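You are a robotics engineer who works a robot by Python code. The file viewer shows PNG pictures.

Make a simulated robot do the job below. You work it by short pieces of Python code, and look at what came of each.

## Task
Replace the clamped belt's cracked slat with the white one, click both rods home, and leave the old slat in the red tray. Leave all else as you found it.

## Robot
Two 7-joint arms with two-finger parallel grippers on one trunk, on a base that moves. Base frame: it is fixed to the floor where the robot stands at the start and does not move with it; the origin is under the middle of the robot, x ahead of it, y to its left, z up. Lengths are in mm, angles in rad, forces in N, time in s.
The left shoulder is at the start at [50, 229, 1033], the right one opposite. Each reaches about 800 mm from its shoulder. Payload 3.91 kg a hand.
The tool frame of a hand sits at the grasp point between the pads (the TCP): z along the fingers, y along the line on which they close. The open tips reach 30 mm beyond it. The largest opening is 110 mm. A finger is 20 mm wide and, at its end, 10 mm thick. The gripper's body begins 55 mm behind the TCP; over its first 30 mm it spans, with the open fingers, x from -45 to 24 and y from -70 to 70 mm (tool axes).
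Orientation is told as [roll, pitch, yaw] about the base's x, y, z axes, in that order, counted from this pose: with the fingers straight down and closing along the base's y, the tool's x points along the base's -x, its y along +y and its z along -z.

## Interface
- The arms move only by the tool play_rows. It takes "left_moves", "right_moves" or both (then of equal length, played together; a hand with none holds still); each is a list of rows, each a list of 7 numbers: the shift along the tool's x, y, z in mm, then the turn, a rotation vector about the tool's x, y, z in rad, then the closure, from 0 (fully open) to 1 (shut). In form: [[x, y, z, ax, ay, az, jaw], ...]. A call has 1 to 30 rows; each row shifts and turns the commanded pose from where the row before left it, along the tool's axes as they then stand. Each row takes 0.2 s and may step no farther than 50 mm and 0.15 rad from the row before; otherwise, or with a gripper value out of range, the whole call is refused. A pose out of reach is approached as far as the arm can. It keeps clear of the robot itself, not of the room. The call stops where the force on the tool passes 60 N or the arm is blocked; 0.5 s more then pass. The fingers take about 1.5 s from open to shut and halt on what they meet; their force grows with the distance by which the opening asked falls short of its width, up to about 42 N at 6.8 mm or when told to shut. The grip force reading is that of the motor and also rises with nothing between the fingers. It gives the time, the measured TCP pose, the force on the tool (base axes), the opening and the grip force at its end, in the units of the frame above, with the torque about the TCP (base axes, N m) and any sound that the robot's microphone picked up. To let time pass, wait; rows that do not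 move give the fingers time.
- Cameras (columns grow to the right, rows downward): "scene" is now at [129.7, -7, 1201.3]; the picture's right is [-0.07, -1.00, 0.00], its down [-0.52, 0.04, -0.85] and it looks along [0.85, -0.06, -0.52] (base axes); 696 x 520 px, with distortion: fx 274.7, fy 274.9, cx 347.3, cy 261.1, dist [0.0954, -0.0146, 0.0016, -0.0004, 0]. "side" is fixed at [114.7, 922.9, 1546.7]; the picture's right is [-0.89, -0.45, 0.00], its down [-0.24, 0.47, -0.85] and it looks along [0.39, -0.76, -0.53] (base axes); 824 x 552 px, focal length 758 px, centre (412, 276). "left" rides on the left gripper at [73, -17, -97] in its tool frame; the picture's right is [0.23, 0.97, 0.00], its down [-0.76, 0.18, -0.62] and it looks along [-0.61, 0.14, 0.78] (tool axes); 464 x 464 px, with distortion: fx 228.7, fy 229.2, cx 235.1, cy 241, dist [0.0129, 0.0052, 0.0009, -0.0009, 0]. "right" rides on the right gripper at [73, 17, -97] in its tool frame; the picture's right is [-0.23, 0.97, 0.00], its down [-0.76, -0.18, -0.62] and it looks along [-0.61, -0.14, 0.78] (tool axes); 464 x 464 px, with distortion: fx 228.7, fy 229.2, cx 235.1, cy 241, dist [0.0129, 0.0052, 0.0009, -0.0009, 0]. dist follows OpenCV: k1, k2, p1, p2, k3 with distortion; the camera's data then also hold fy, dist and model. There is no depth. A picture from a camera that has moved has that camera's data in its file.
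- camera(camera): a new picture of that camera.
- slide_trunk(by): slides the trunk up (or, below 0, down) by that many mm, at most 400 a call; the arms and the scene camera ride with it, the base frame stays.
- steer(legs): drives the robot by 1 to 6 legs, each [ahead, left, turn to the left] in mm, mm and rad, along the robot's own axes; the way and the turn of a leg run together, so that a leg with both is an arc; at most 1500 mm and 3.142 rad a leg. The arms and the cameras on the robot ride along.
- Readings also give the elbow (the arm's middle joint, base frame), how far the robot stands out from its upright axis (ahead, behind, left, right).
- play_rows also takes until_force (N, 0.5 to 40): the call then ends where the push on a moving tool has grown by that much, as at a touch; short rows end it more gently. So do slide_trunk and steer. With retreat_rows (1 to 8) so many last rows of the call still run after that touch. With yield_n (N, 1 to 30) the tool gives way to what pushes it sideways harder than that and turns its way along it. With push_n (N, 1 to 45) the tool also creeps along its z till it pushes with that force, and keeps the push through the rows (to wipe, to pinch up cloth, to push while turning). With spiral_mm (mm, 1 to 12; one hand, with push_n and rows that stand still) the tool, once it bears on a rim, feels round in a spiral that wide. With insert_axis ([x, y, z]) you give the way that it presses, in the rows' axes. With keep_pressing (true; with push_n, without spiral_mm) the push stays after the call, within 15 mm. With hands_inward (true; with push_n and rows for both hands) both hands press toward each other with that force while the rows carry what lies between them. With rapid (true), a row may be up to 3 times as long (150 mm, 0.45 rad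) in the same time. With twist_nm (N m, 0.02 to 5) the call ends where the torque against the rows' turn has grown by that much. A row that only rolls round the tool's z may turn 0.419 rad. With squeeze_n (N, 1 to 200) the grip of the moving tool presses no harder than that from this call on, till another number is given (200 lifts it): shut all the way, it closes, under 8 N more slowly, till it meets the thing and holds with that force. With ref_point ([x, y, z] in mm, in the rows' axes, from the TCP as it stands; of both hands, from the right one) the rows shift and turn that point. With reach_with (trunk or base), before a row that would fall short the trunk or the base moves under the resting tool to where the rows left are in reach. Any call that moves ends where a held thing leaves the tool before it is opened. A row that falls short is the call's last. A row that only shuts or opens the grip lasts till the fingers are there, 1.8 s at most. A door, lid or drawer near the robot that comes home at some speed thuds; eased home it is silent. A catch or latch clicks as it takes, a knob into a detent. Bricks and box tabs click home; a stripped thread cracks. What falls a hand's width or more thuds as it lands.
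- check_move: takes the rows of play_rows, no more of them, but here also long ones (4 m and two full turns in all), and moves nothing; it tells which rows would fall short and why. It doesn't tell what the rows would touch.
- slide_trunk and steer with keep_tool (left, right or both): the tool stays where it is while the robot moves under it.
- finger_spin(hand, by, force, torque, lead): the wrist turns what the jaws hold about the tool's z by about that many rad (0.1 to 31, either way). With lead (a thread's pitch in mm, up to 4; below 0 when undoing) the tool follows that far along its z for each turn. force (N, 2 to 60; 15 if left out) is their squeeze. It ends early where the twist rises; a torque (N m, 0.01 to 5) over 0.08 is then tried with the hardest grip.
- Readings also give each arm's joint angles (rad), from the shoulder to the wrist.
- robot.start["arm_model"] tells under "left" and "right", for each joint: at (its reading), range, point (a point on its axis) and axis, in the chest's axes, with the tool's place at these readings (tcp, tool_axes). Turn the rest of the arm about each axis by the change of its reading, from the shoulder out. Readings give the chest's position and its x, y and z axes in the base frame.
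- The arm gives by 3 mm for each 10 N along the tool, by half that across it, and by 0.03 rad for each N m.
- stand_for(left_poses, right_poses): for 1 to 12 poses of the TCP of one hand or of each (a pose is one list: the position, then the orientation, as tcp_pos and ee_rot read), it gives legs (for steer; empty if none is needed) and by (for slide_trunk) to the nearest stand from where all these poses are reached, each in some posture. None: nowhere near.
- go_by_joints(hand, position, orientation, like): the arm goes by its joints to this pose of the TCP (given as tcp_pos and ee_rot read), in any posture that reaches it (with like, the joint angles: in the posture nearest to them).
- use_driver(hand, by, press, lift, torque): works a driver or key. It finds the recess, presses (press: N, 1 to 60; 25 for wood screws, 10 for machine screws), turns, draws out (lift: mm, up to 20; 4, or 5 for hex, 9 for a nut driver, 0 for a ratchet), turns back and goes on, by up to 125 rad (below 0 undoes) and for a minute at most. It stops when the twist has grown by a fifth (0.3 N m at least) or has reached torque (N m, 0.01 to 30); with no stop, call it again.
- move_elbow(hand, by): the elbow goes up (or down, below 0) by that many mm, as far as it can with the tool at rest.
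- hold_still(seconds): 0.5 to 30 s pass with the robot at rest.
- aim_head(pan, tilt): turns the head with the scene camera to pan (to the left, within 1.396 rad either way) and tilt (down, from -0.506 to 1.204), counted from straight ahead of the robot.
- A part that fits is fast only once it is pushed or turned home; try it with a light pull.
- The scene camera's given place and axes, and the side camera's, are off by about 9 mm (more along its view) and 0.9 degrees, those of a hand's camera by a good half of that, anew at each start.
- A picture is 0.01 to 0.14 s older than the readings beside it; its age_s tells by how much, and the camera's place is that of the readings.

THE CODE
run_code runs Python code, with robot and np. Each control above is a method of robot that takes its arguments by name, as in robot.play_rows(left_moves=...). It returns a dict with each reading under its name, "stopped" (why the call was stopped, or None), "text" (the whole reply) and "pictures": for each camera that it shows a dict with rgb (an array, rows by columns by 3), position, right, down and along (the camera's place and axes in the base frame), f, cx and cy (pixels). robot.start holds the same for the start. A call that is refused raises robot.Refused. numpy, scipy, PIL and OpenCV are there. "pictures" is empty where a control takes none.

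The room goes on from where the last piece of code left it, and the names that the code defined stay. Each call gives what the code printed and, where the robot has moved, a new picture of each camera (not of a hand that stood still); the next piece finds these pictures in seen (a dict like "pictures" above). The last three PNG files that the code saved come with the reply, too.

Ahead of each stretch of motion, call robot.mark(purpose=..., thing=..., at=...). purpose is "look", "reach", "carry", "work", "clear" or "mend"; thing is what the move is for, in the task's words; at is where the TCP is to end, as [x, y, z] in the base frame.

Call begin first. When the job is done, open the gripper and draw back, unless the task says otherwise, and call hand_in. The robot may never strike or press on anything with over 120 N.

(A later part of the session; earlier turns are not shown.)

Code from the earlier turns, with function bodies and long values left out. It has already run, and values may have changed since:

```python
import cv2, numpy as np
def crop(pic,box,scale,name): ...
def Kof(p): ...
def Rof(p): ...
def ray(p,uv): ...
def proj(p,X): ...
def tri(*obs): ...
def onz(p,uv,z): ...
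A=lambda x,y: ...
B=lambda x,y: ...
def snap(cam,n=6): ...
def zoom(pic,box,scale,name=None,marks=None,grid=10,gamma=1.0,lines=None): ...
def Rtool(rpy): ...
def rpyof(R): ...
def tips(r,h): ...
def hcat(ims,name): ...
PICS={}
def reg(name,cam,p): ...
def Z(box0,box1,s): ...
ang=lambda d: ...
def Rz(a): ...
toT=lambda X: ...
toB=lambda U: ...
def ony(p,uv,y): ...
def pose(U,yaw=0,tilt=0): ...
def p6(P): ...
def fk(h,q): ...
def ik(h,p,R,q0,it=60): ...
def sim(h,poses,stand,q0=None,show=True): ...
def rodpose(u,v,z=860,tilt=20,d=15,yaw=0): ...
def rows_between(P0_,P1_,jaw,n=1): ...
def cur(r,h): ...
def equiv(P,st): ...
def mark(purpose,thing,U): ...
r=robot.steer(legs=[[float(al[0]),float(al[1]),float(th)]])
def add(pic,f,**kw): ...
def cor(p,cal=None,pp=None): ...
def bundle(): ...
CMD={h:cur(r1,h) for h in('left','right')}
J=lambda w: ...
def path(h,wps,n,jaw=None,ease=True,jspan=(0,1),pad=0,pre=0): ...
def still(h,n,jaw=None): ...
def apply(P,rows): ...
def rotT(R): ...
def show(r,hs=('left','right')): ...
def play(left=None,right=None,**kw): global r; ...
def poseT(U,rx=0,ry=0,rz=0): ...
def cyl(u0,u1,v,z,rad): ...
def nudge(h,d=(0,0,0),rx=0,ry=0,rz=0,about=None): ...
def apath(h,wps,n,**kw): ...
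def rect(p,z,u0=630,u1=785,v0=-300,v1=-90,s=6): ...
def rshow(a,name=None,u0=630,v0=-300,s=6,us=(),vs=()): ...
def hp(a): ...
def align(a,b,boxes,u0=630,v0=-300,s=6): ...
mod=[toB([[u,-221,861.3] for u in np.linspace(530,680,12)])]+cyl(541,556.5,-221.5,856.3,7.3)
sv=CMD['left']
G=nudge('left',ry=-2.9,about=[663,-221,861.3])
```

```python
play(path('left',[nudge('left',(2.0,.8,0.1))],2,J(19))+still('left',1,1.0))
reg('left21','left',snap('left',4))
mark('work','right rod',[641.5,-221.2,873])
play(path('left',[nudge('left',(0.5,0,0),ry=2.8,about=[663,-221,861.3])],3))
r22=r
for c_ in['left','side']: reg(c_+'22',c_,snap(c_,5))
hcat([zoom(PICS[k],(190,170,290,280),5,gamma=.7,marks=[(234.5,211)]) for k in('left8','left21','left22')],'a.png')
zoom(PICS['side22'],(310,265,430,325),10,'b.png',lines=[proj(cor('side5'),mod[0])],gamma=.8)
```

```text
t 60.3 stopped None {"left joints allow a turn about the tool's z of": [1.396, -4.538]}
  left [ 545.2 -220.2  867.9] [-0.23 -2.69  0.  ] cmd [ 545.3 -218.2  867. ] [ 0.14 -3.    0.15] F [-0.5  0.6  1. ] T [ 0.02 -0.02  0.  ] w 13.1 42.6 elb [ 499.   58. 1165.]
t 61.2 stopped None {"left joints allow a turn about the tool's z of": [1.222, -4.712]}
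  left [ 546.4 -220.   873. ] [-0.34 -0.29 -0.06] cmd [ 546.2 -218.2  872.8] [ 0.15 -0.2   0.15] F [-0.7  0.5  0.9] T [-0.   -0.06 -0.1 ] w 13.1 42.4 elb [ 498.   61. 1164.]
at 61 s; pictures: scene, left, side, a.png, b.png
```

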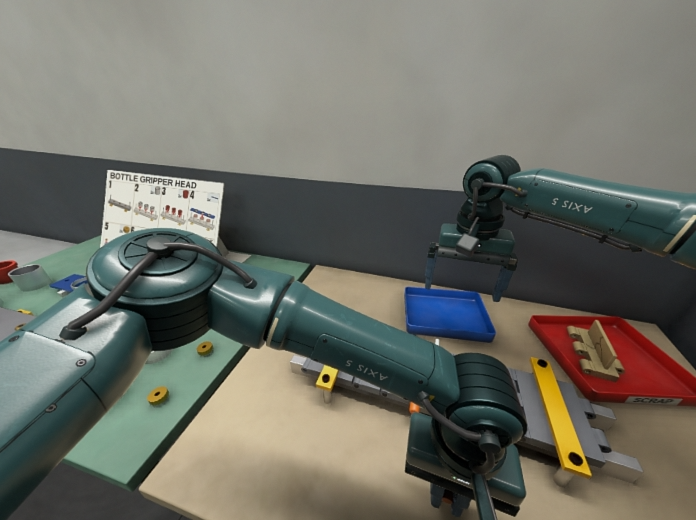

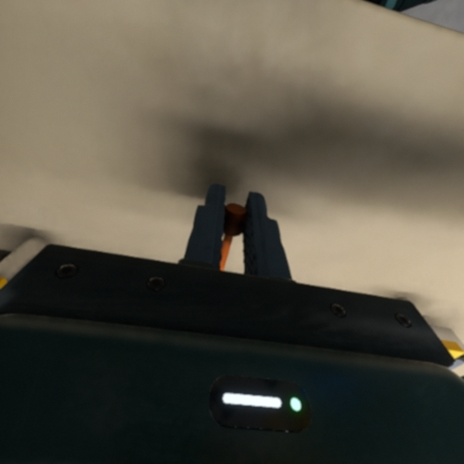

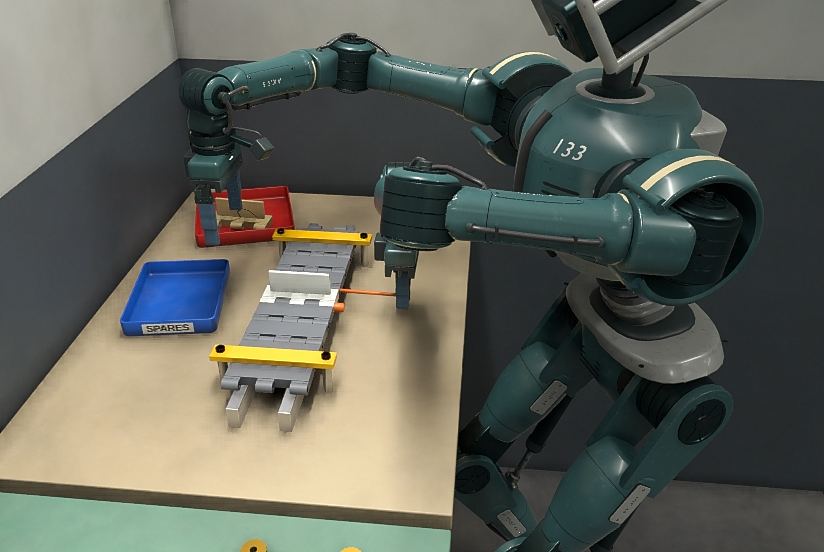

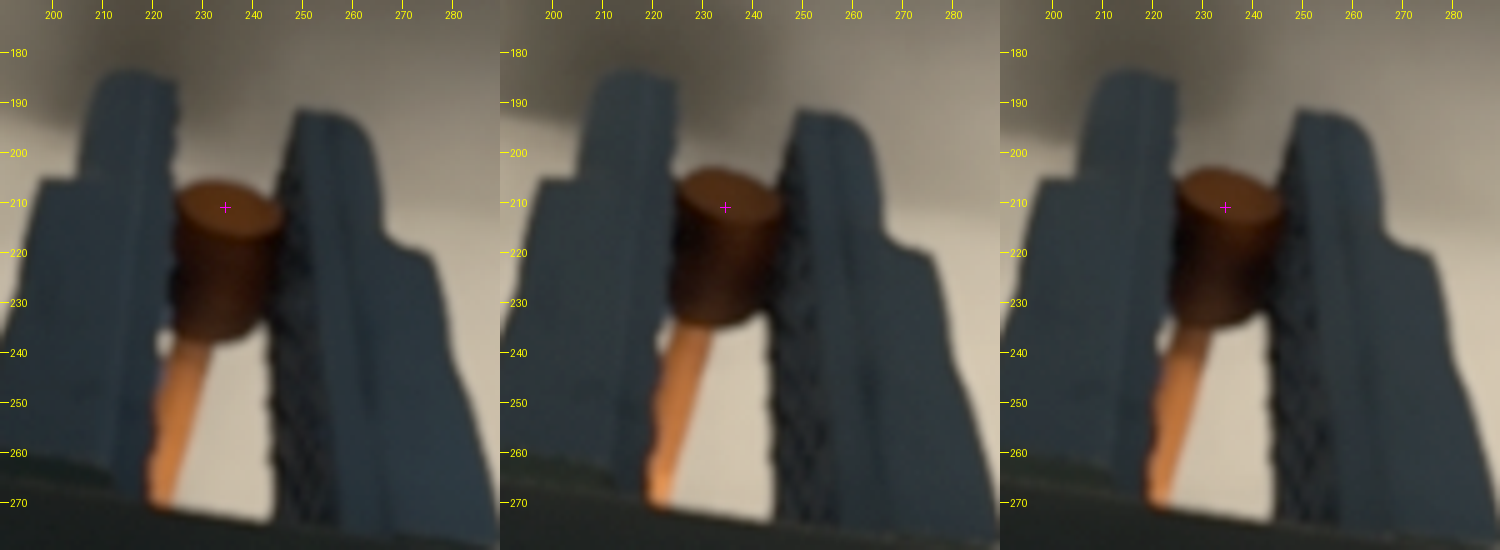

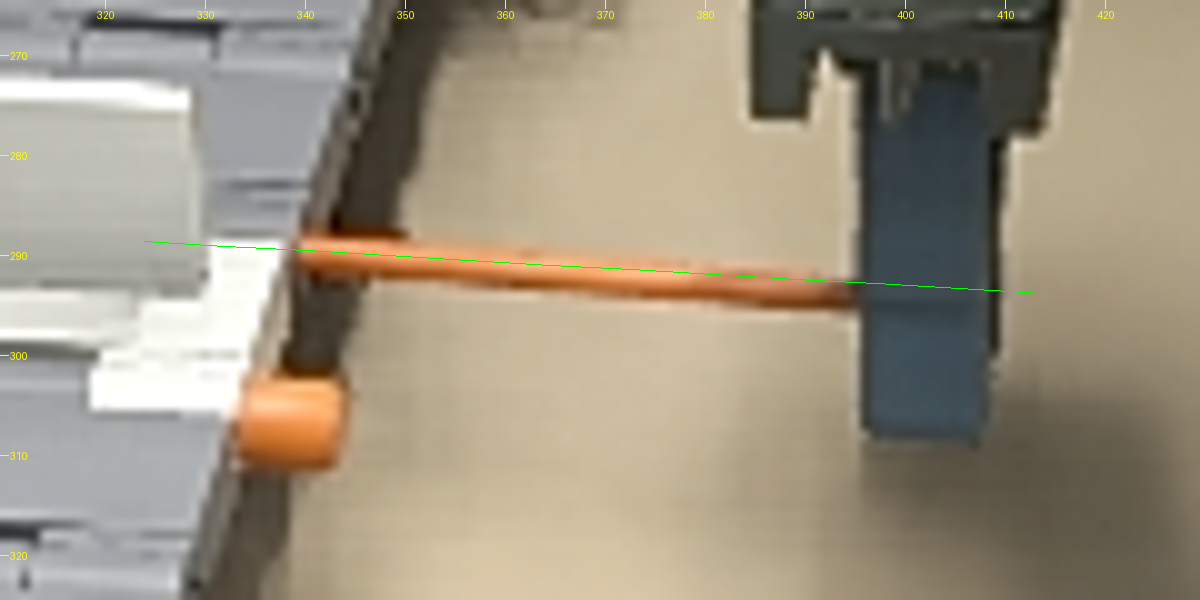

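```python
mark('work','right rod',[642.5,-221.2,873])
play(path('left',[nudge('left',(8,-.6,.3)),nudge('left',(84,-1.1,.4))],17,ease=False),until_force=8)
reg('left23','left',snap('left',4))
zoom(PICS['left23'],(120,150,380,310),5,'a.png',gamma=.7,marks=[(234.8,208.5)])
```

```text
t 64.9 stopped None {"left joints allow a turn about the tool's z of": [1.047, -4.887]}
  left [ 629.6 -220.5  874.7] [-0.52 -0.06  0.  ] cmd [ 630.2 -219.3  873.2] [ 0.15 -0.2   0.15] F [-1.   1.   2.7] T [ 0.05 -0.01  0.09] w 13.1 42.0 elb [ 501.   38. 1145.]
at 65 s; pictures: scene, left, side, a.png
```

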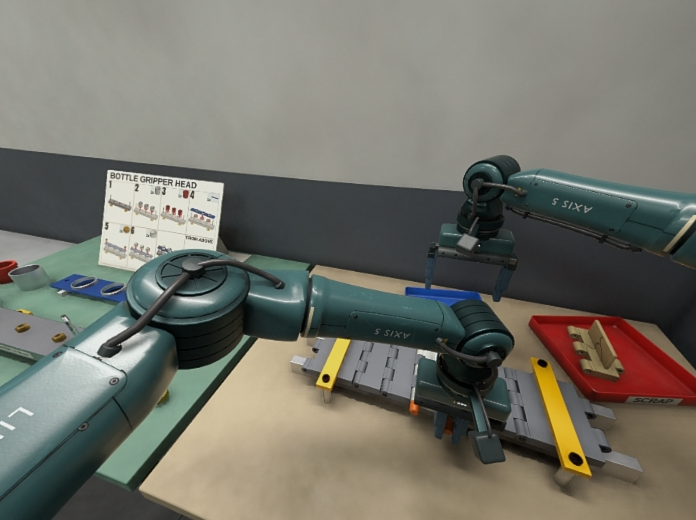

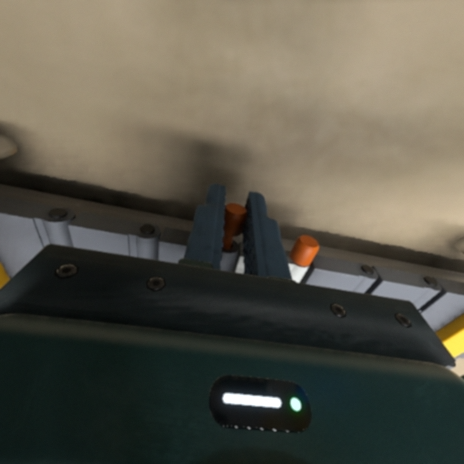

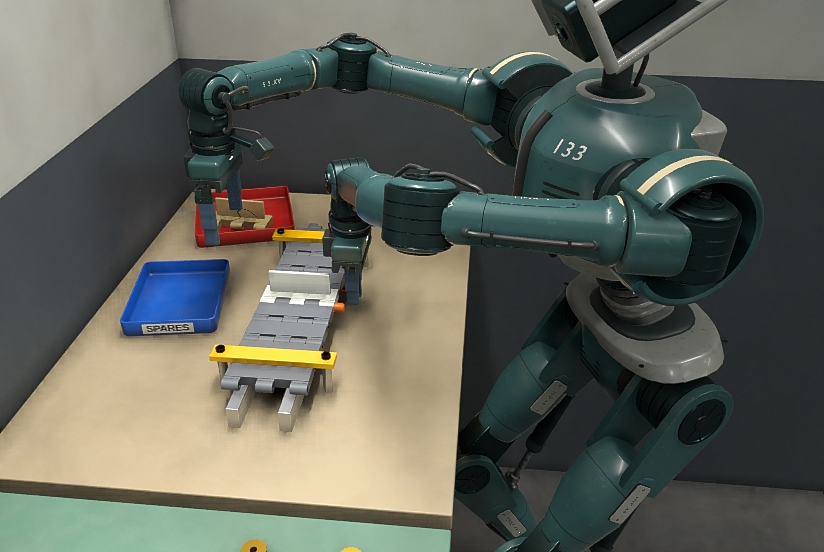

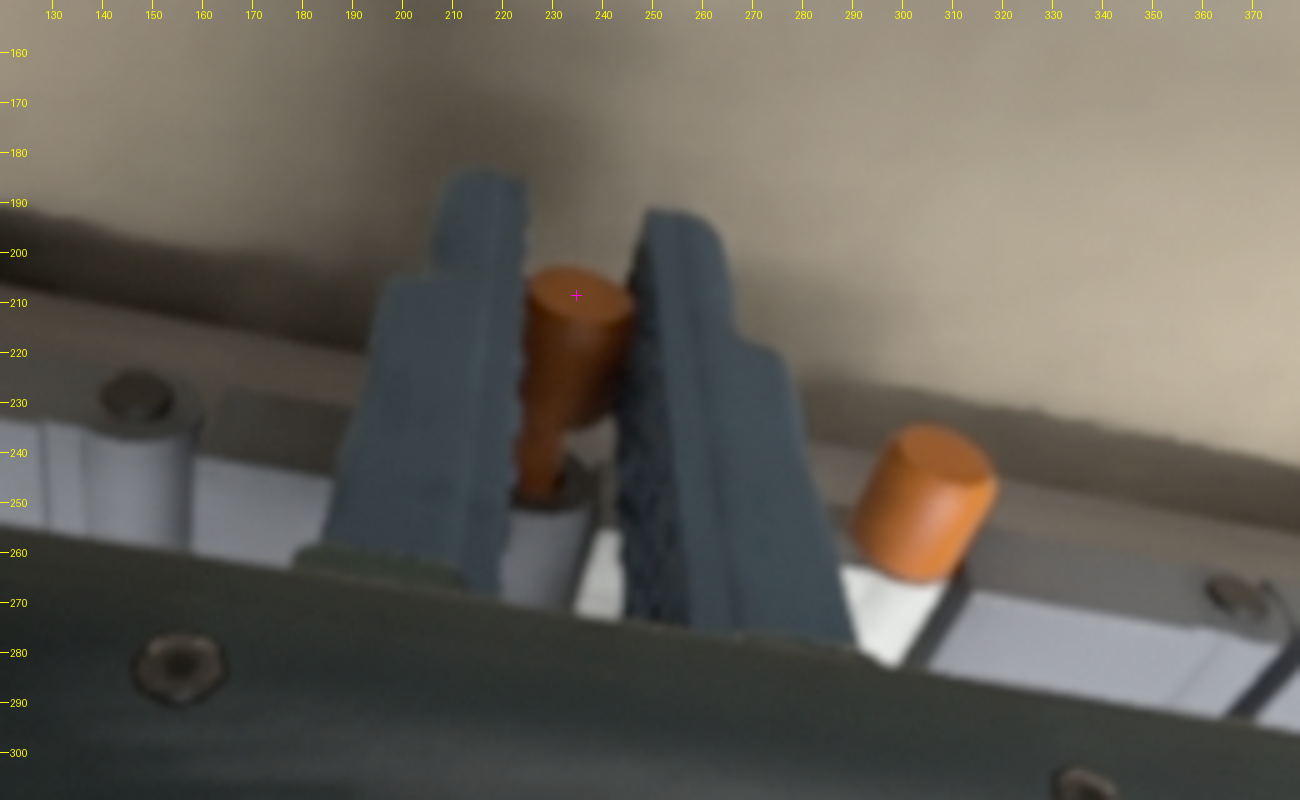

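```python
mark('work','right rod',[642.5,-221.2,874])
play(path('left',[nudge('left',(4,.1,.7)),nudge('left',(17,.1,.7))],8,ease=False),until_force=26)
reg('left24','left',snap('left',6))
hcat([zoom(PICS[k],(130,180,340,290),4.4,gamma=.7,marks=[(234.8,208.5)]) for k in('left3','left24')],'a.png')
```

```text
t 66.8 stopped None {"left joints allow a turn about the tool's z of": [0.873, -5.061], 'heard': 'snap'}
  left [ 642.7 -220.6  874.9] [-0.29  0.4  -0.11] cmd [ 647.2 -219.2  873.9] [ 0.15 -0.2   0.15] F [-10.5   3.9   4.4] T [0.02 0.07 0.04] w 13.1 42.0 elb [ 501.   33. 1142.]
at 67 s; pictures: scene, left, side, a.png
```

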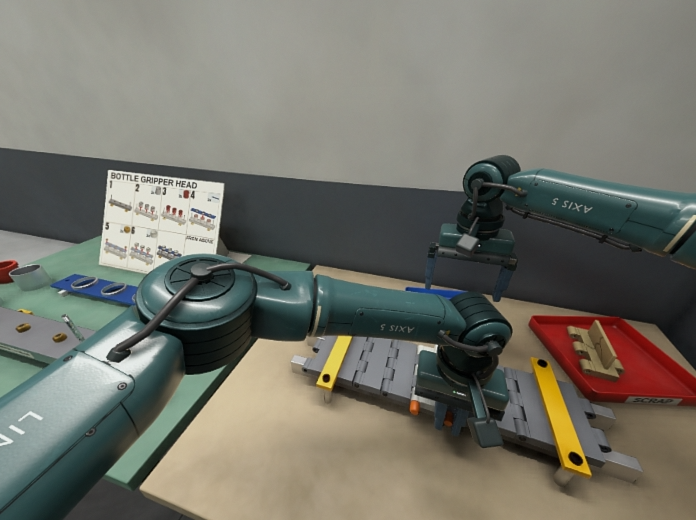

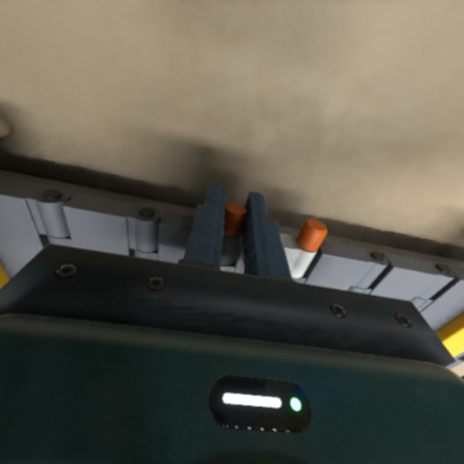

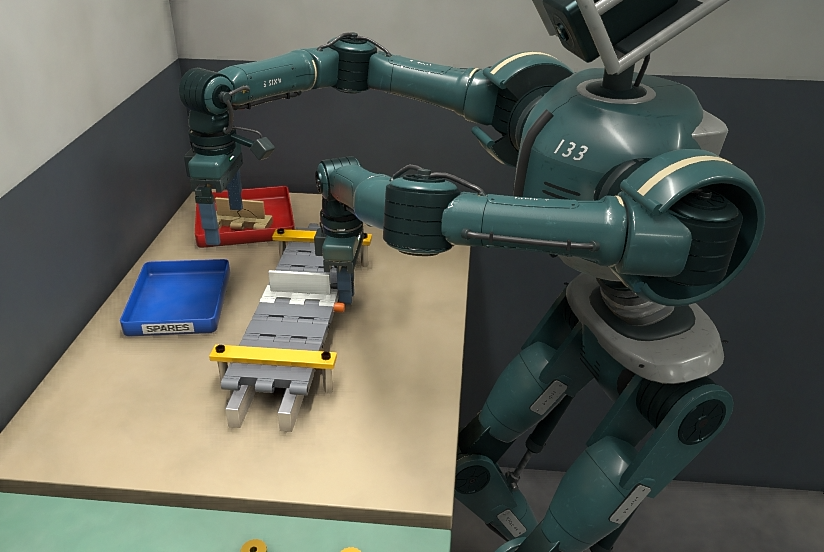

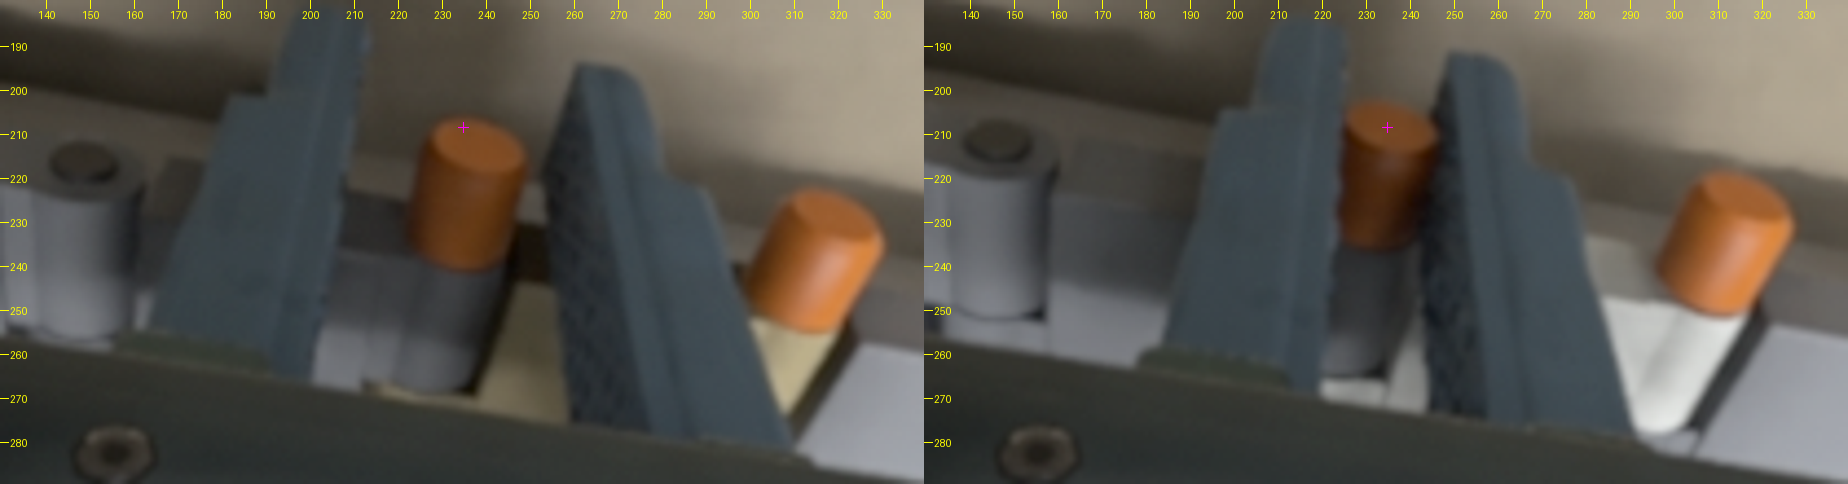

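```python
play(path('left',[nudge('left',(-5.5,0,0.3))],3,ease=False)+still('left',2))
reg('left25','left',snap('left',6))
hcat([zoom(PICS[k],(130,180,340,290),4.4,gamma=.7,marks=[(234.8,208.5)]) for k in('left24','left25')],'a.png')
```

```text
t 67.9 stopped None {'left_mean force': [2.43, -2.03, -0.3], 'right_mean force': [-0.32, -0.14, 0.11], "left joints allow a turn about the tool's z of": [0.873, -5.061]}
  left [ 642.6 -220.6  874.9] [-0.4   0.11 -0.23] cmd [ 641.7 -219.2  874.2] [ 0.15 -0.2   0.15] F [ 1.5 -2.   0.2] T [ 0.12  0.12 -0.04] w 13.1 42.0 elb [ 500.   36. 1140.]
at 68 s; pictures: scene, side, a.png
```

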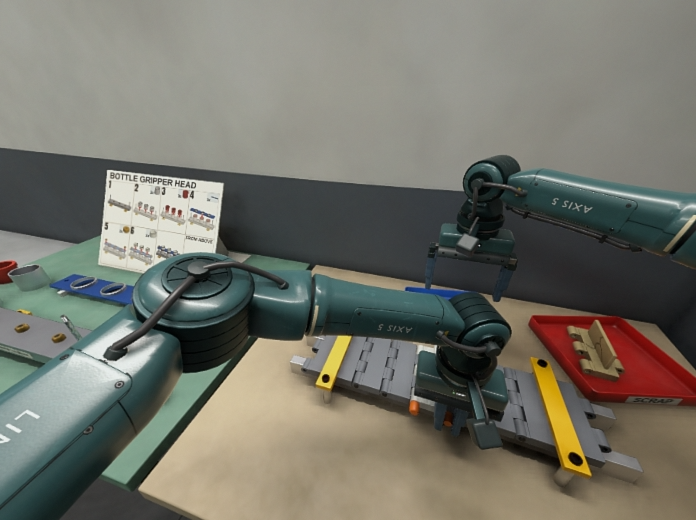

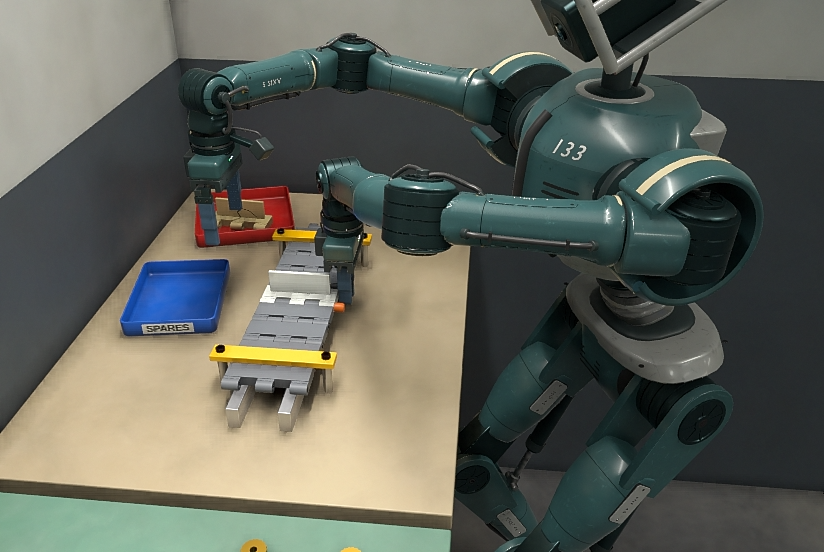

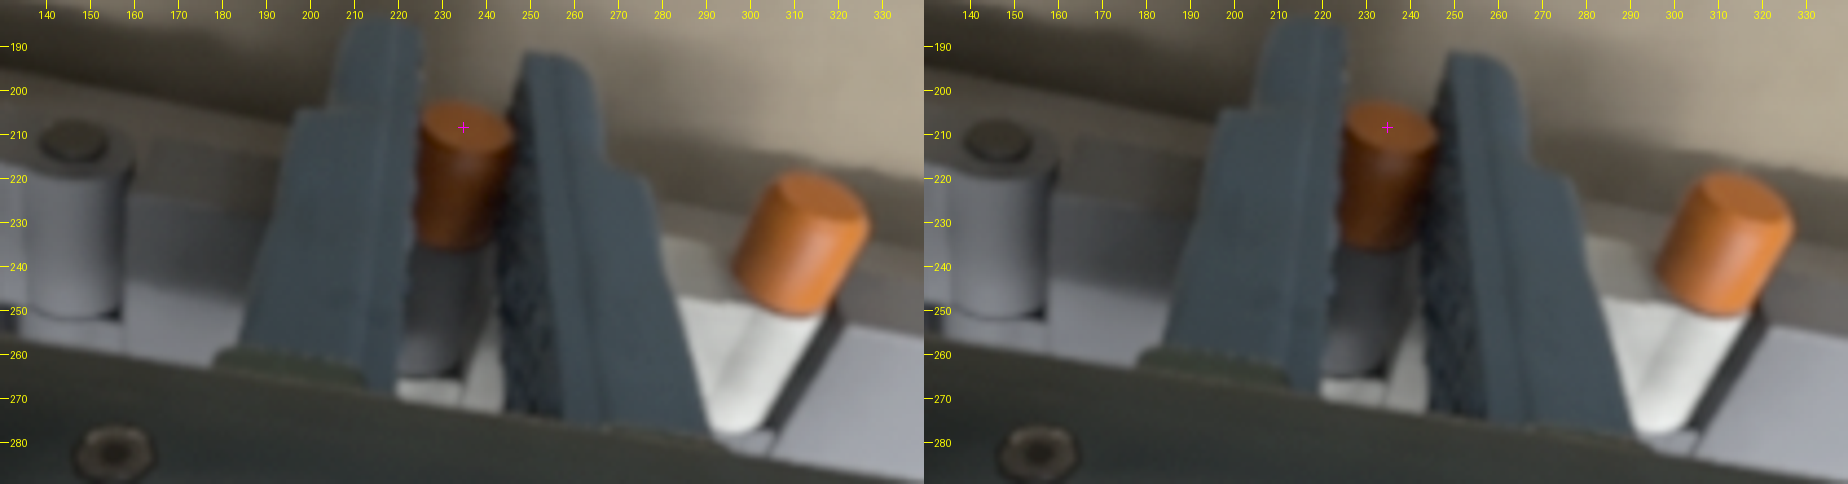

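```python
mark('clear','right rod',[590,-70,1010])
play(still('left',1,J(30)))
rows=apath('left',[poseT([622,-217,918]),poseT([590,-70,1010],0,0,8)],9,jaw=0.,jspan=(.3,1))
ck=robot.check_move(left_moves=rows)['text'];print(ck)
if 'every row' in ck: play(rows)
for c_ in['side','scene','left']: reg(c_+'26',c_,snap(c_,6))
hcat([zoom(PICS[k],(250,255,360,325),8) for k in('side2','side26')],'a.png')
hcat([zoom(PICS[k],(385,325,485,440),8,gamma=.8) for k in('scene1','scene26')],'b.png')
hcat([zoom(PICS[k],(100,170,400,450),3,grid=0) for k in('side2','side26')],'c.png')
```

```text
t 68.7 stopped None {'left_mean force': [0.74, -0.73, -0.02], 'right_mean force': [-0.13, -0.27, -0.14], "left joints allow a turn about the tool's z of": [0.873, -5.061]}
  left [ 641.3 -219.5  875.5] [-0.34  0.17 -0.17] cmd [ 641.7 -219.2  874.2] [ 0.15 -0.2   0.15] F [-0.2  0.3  0. ] T [ 0.03 -0.06  0.  ] w 30.2 0.1 elb [ 501.   36. 1140.]
every row is in reach
t 71.0 stopped None {"left joints allow a turn about the tool's z of": [1.047, -5.76]}
  left [ 591.   -69.  1011.6] [0.   0.11 7.79] cmd [ 590.  -70. 1010.] [0. 0. 8.] F [-0.5  0.2 -0.5] T [0.01 0.03 0.  ] w 110.0 0.0 elb [ 442.  191. 1228.]
at 71 s; pictures: scene, left, side, a.png, b.png, c.png
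```

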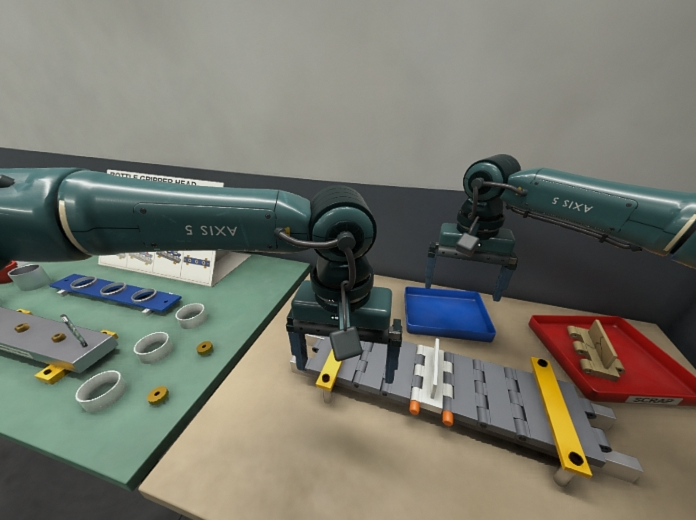

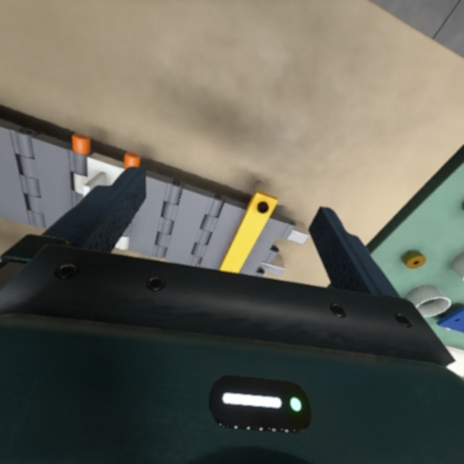

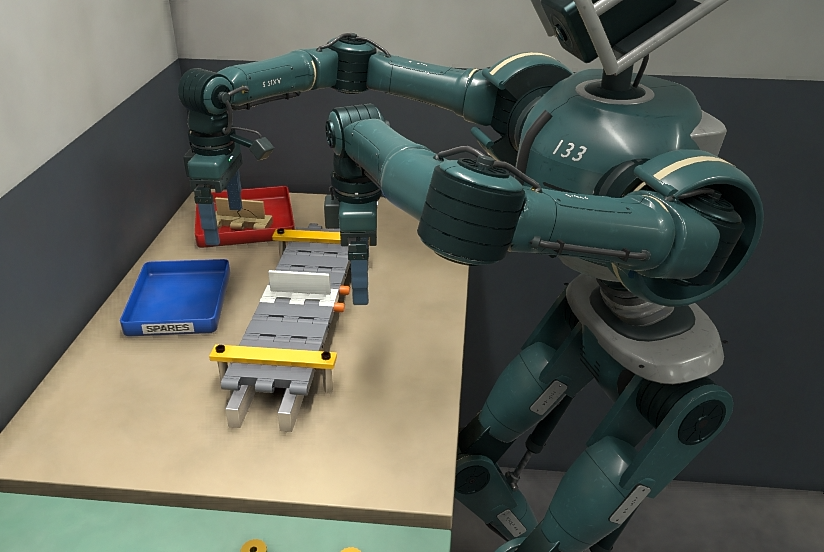

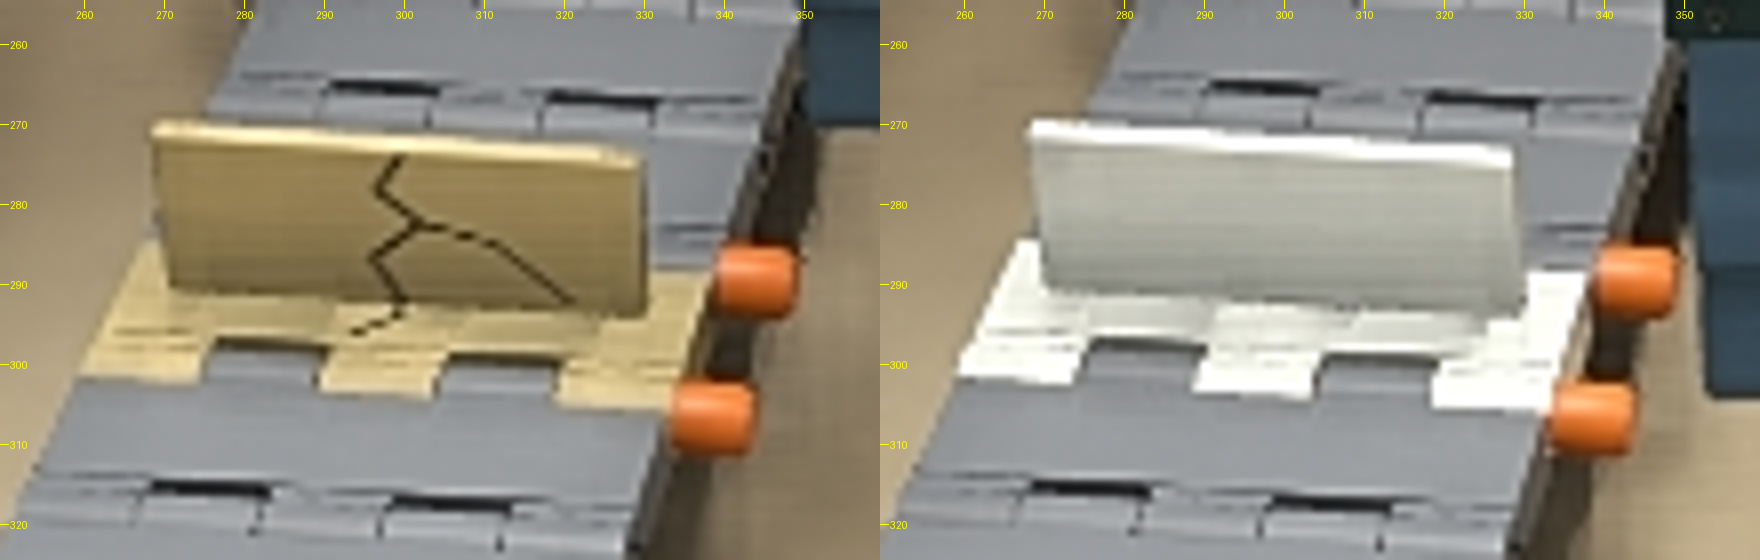

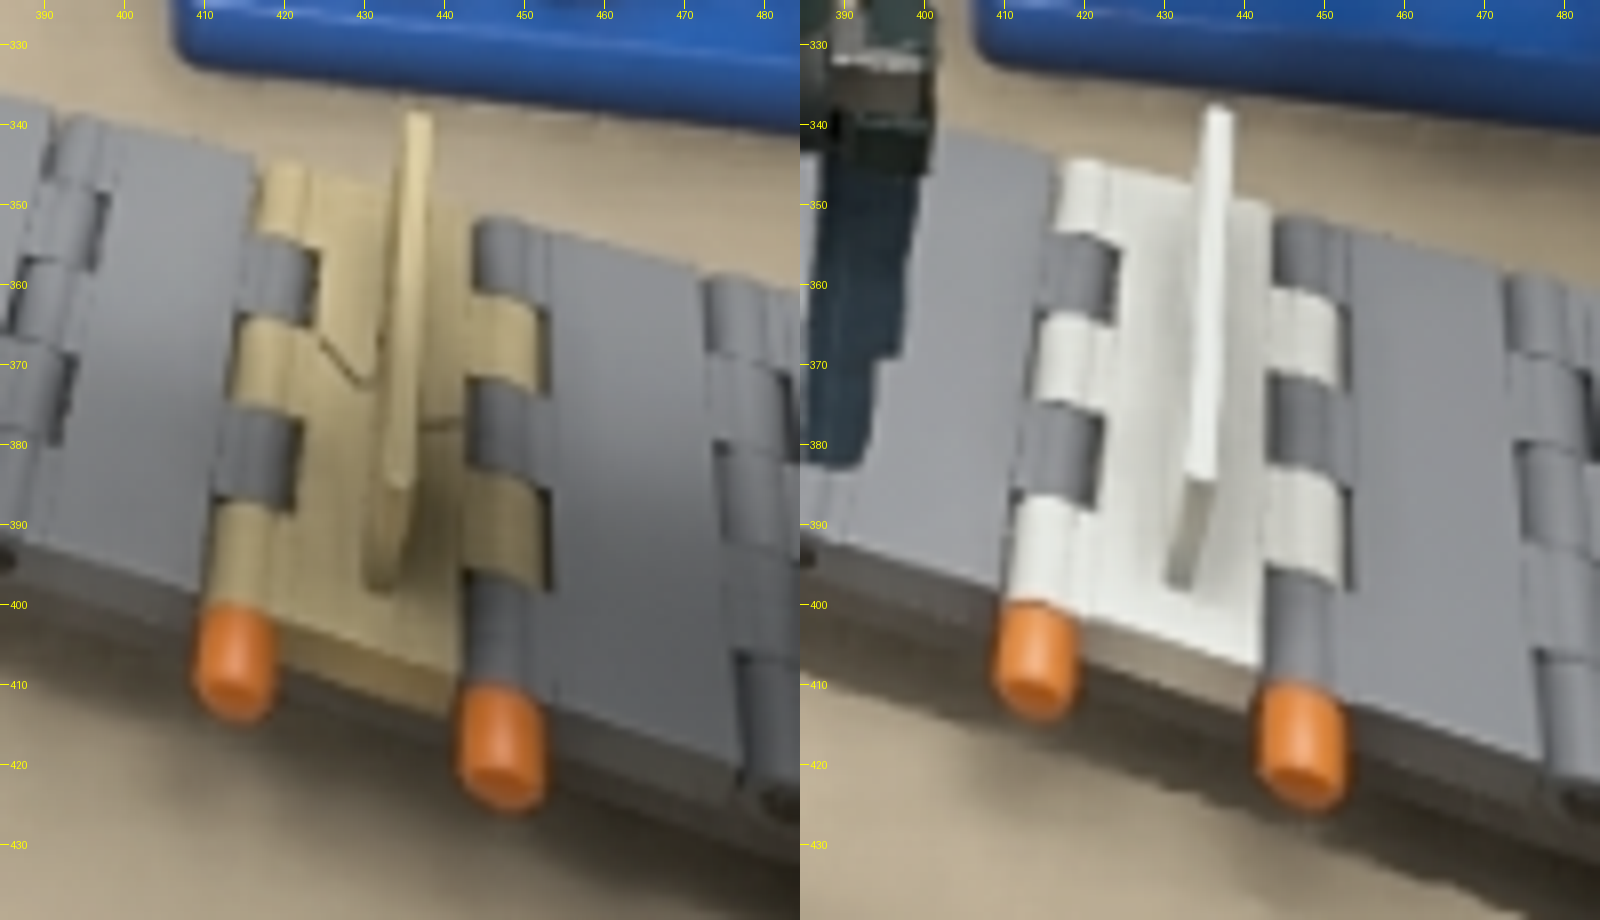

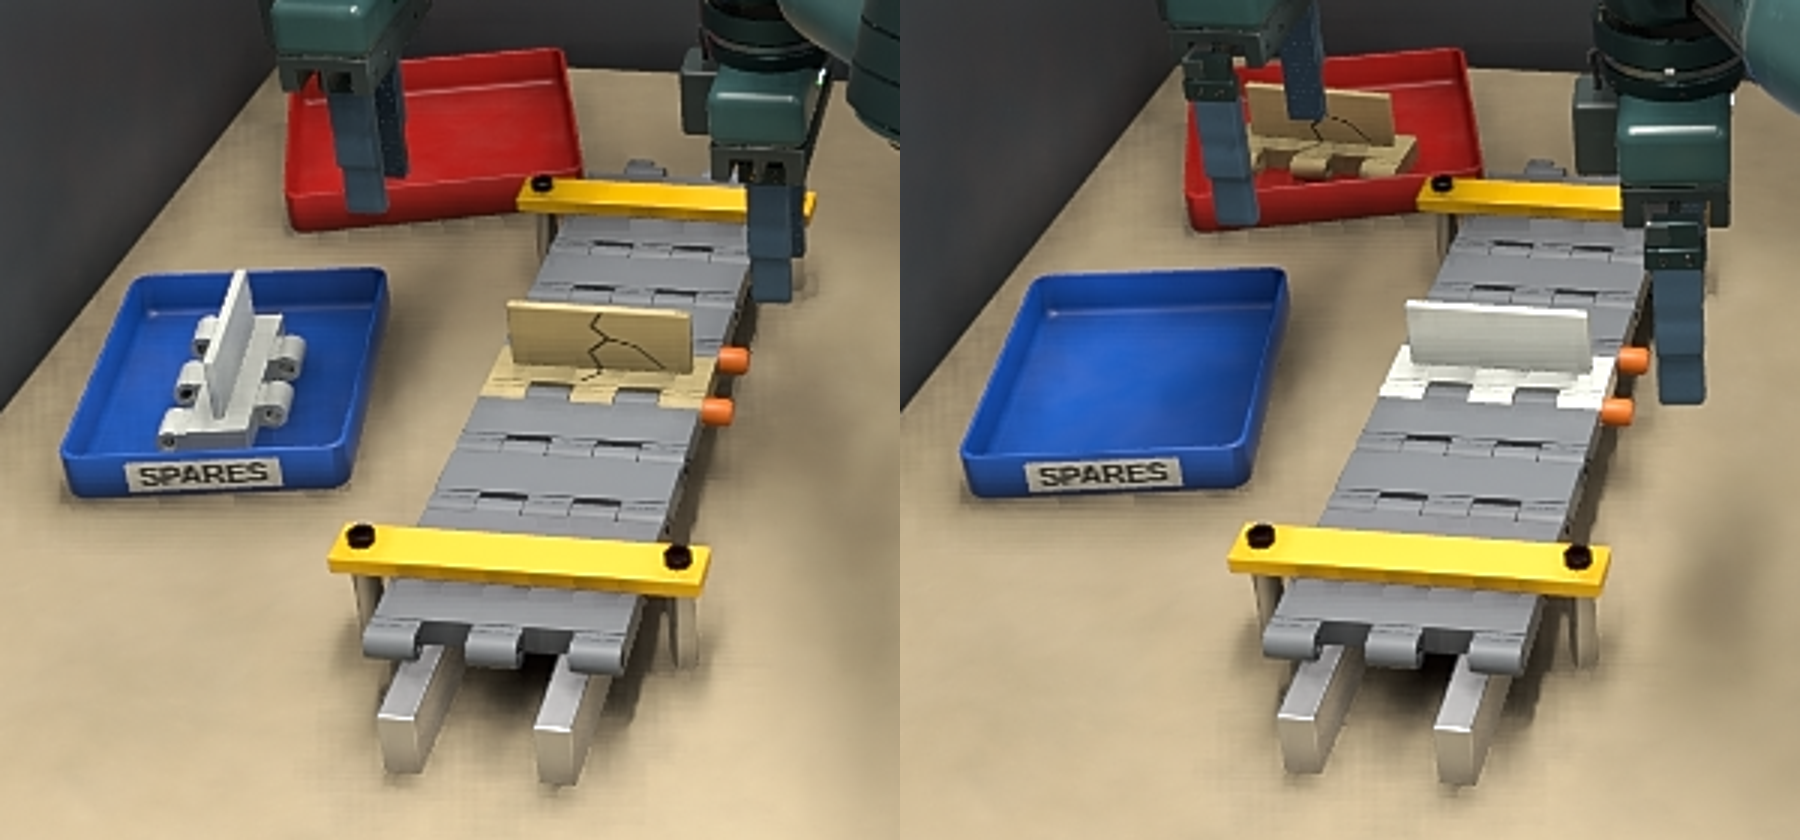

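Request:
hand_in()

```text
Handed in.
```

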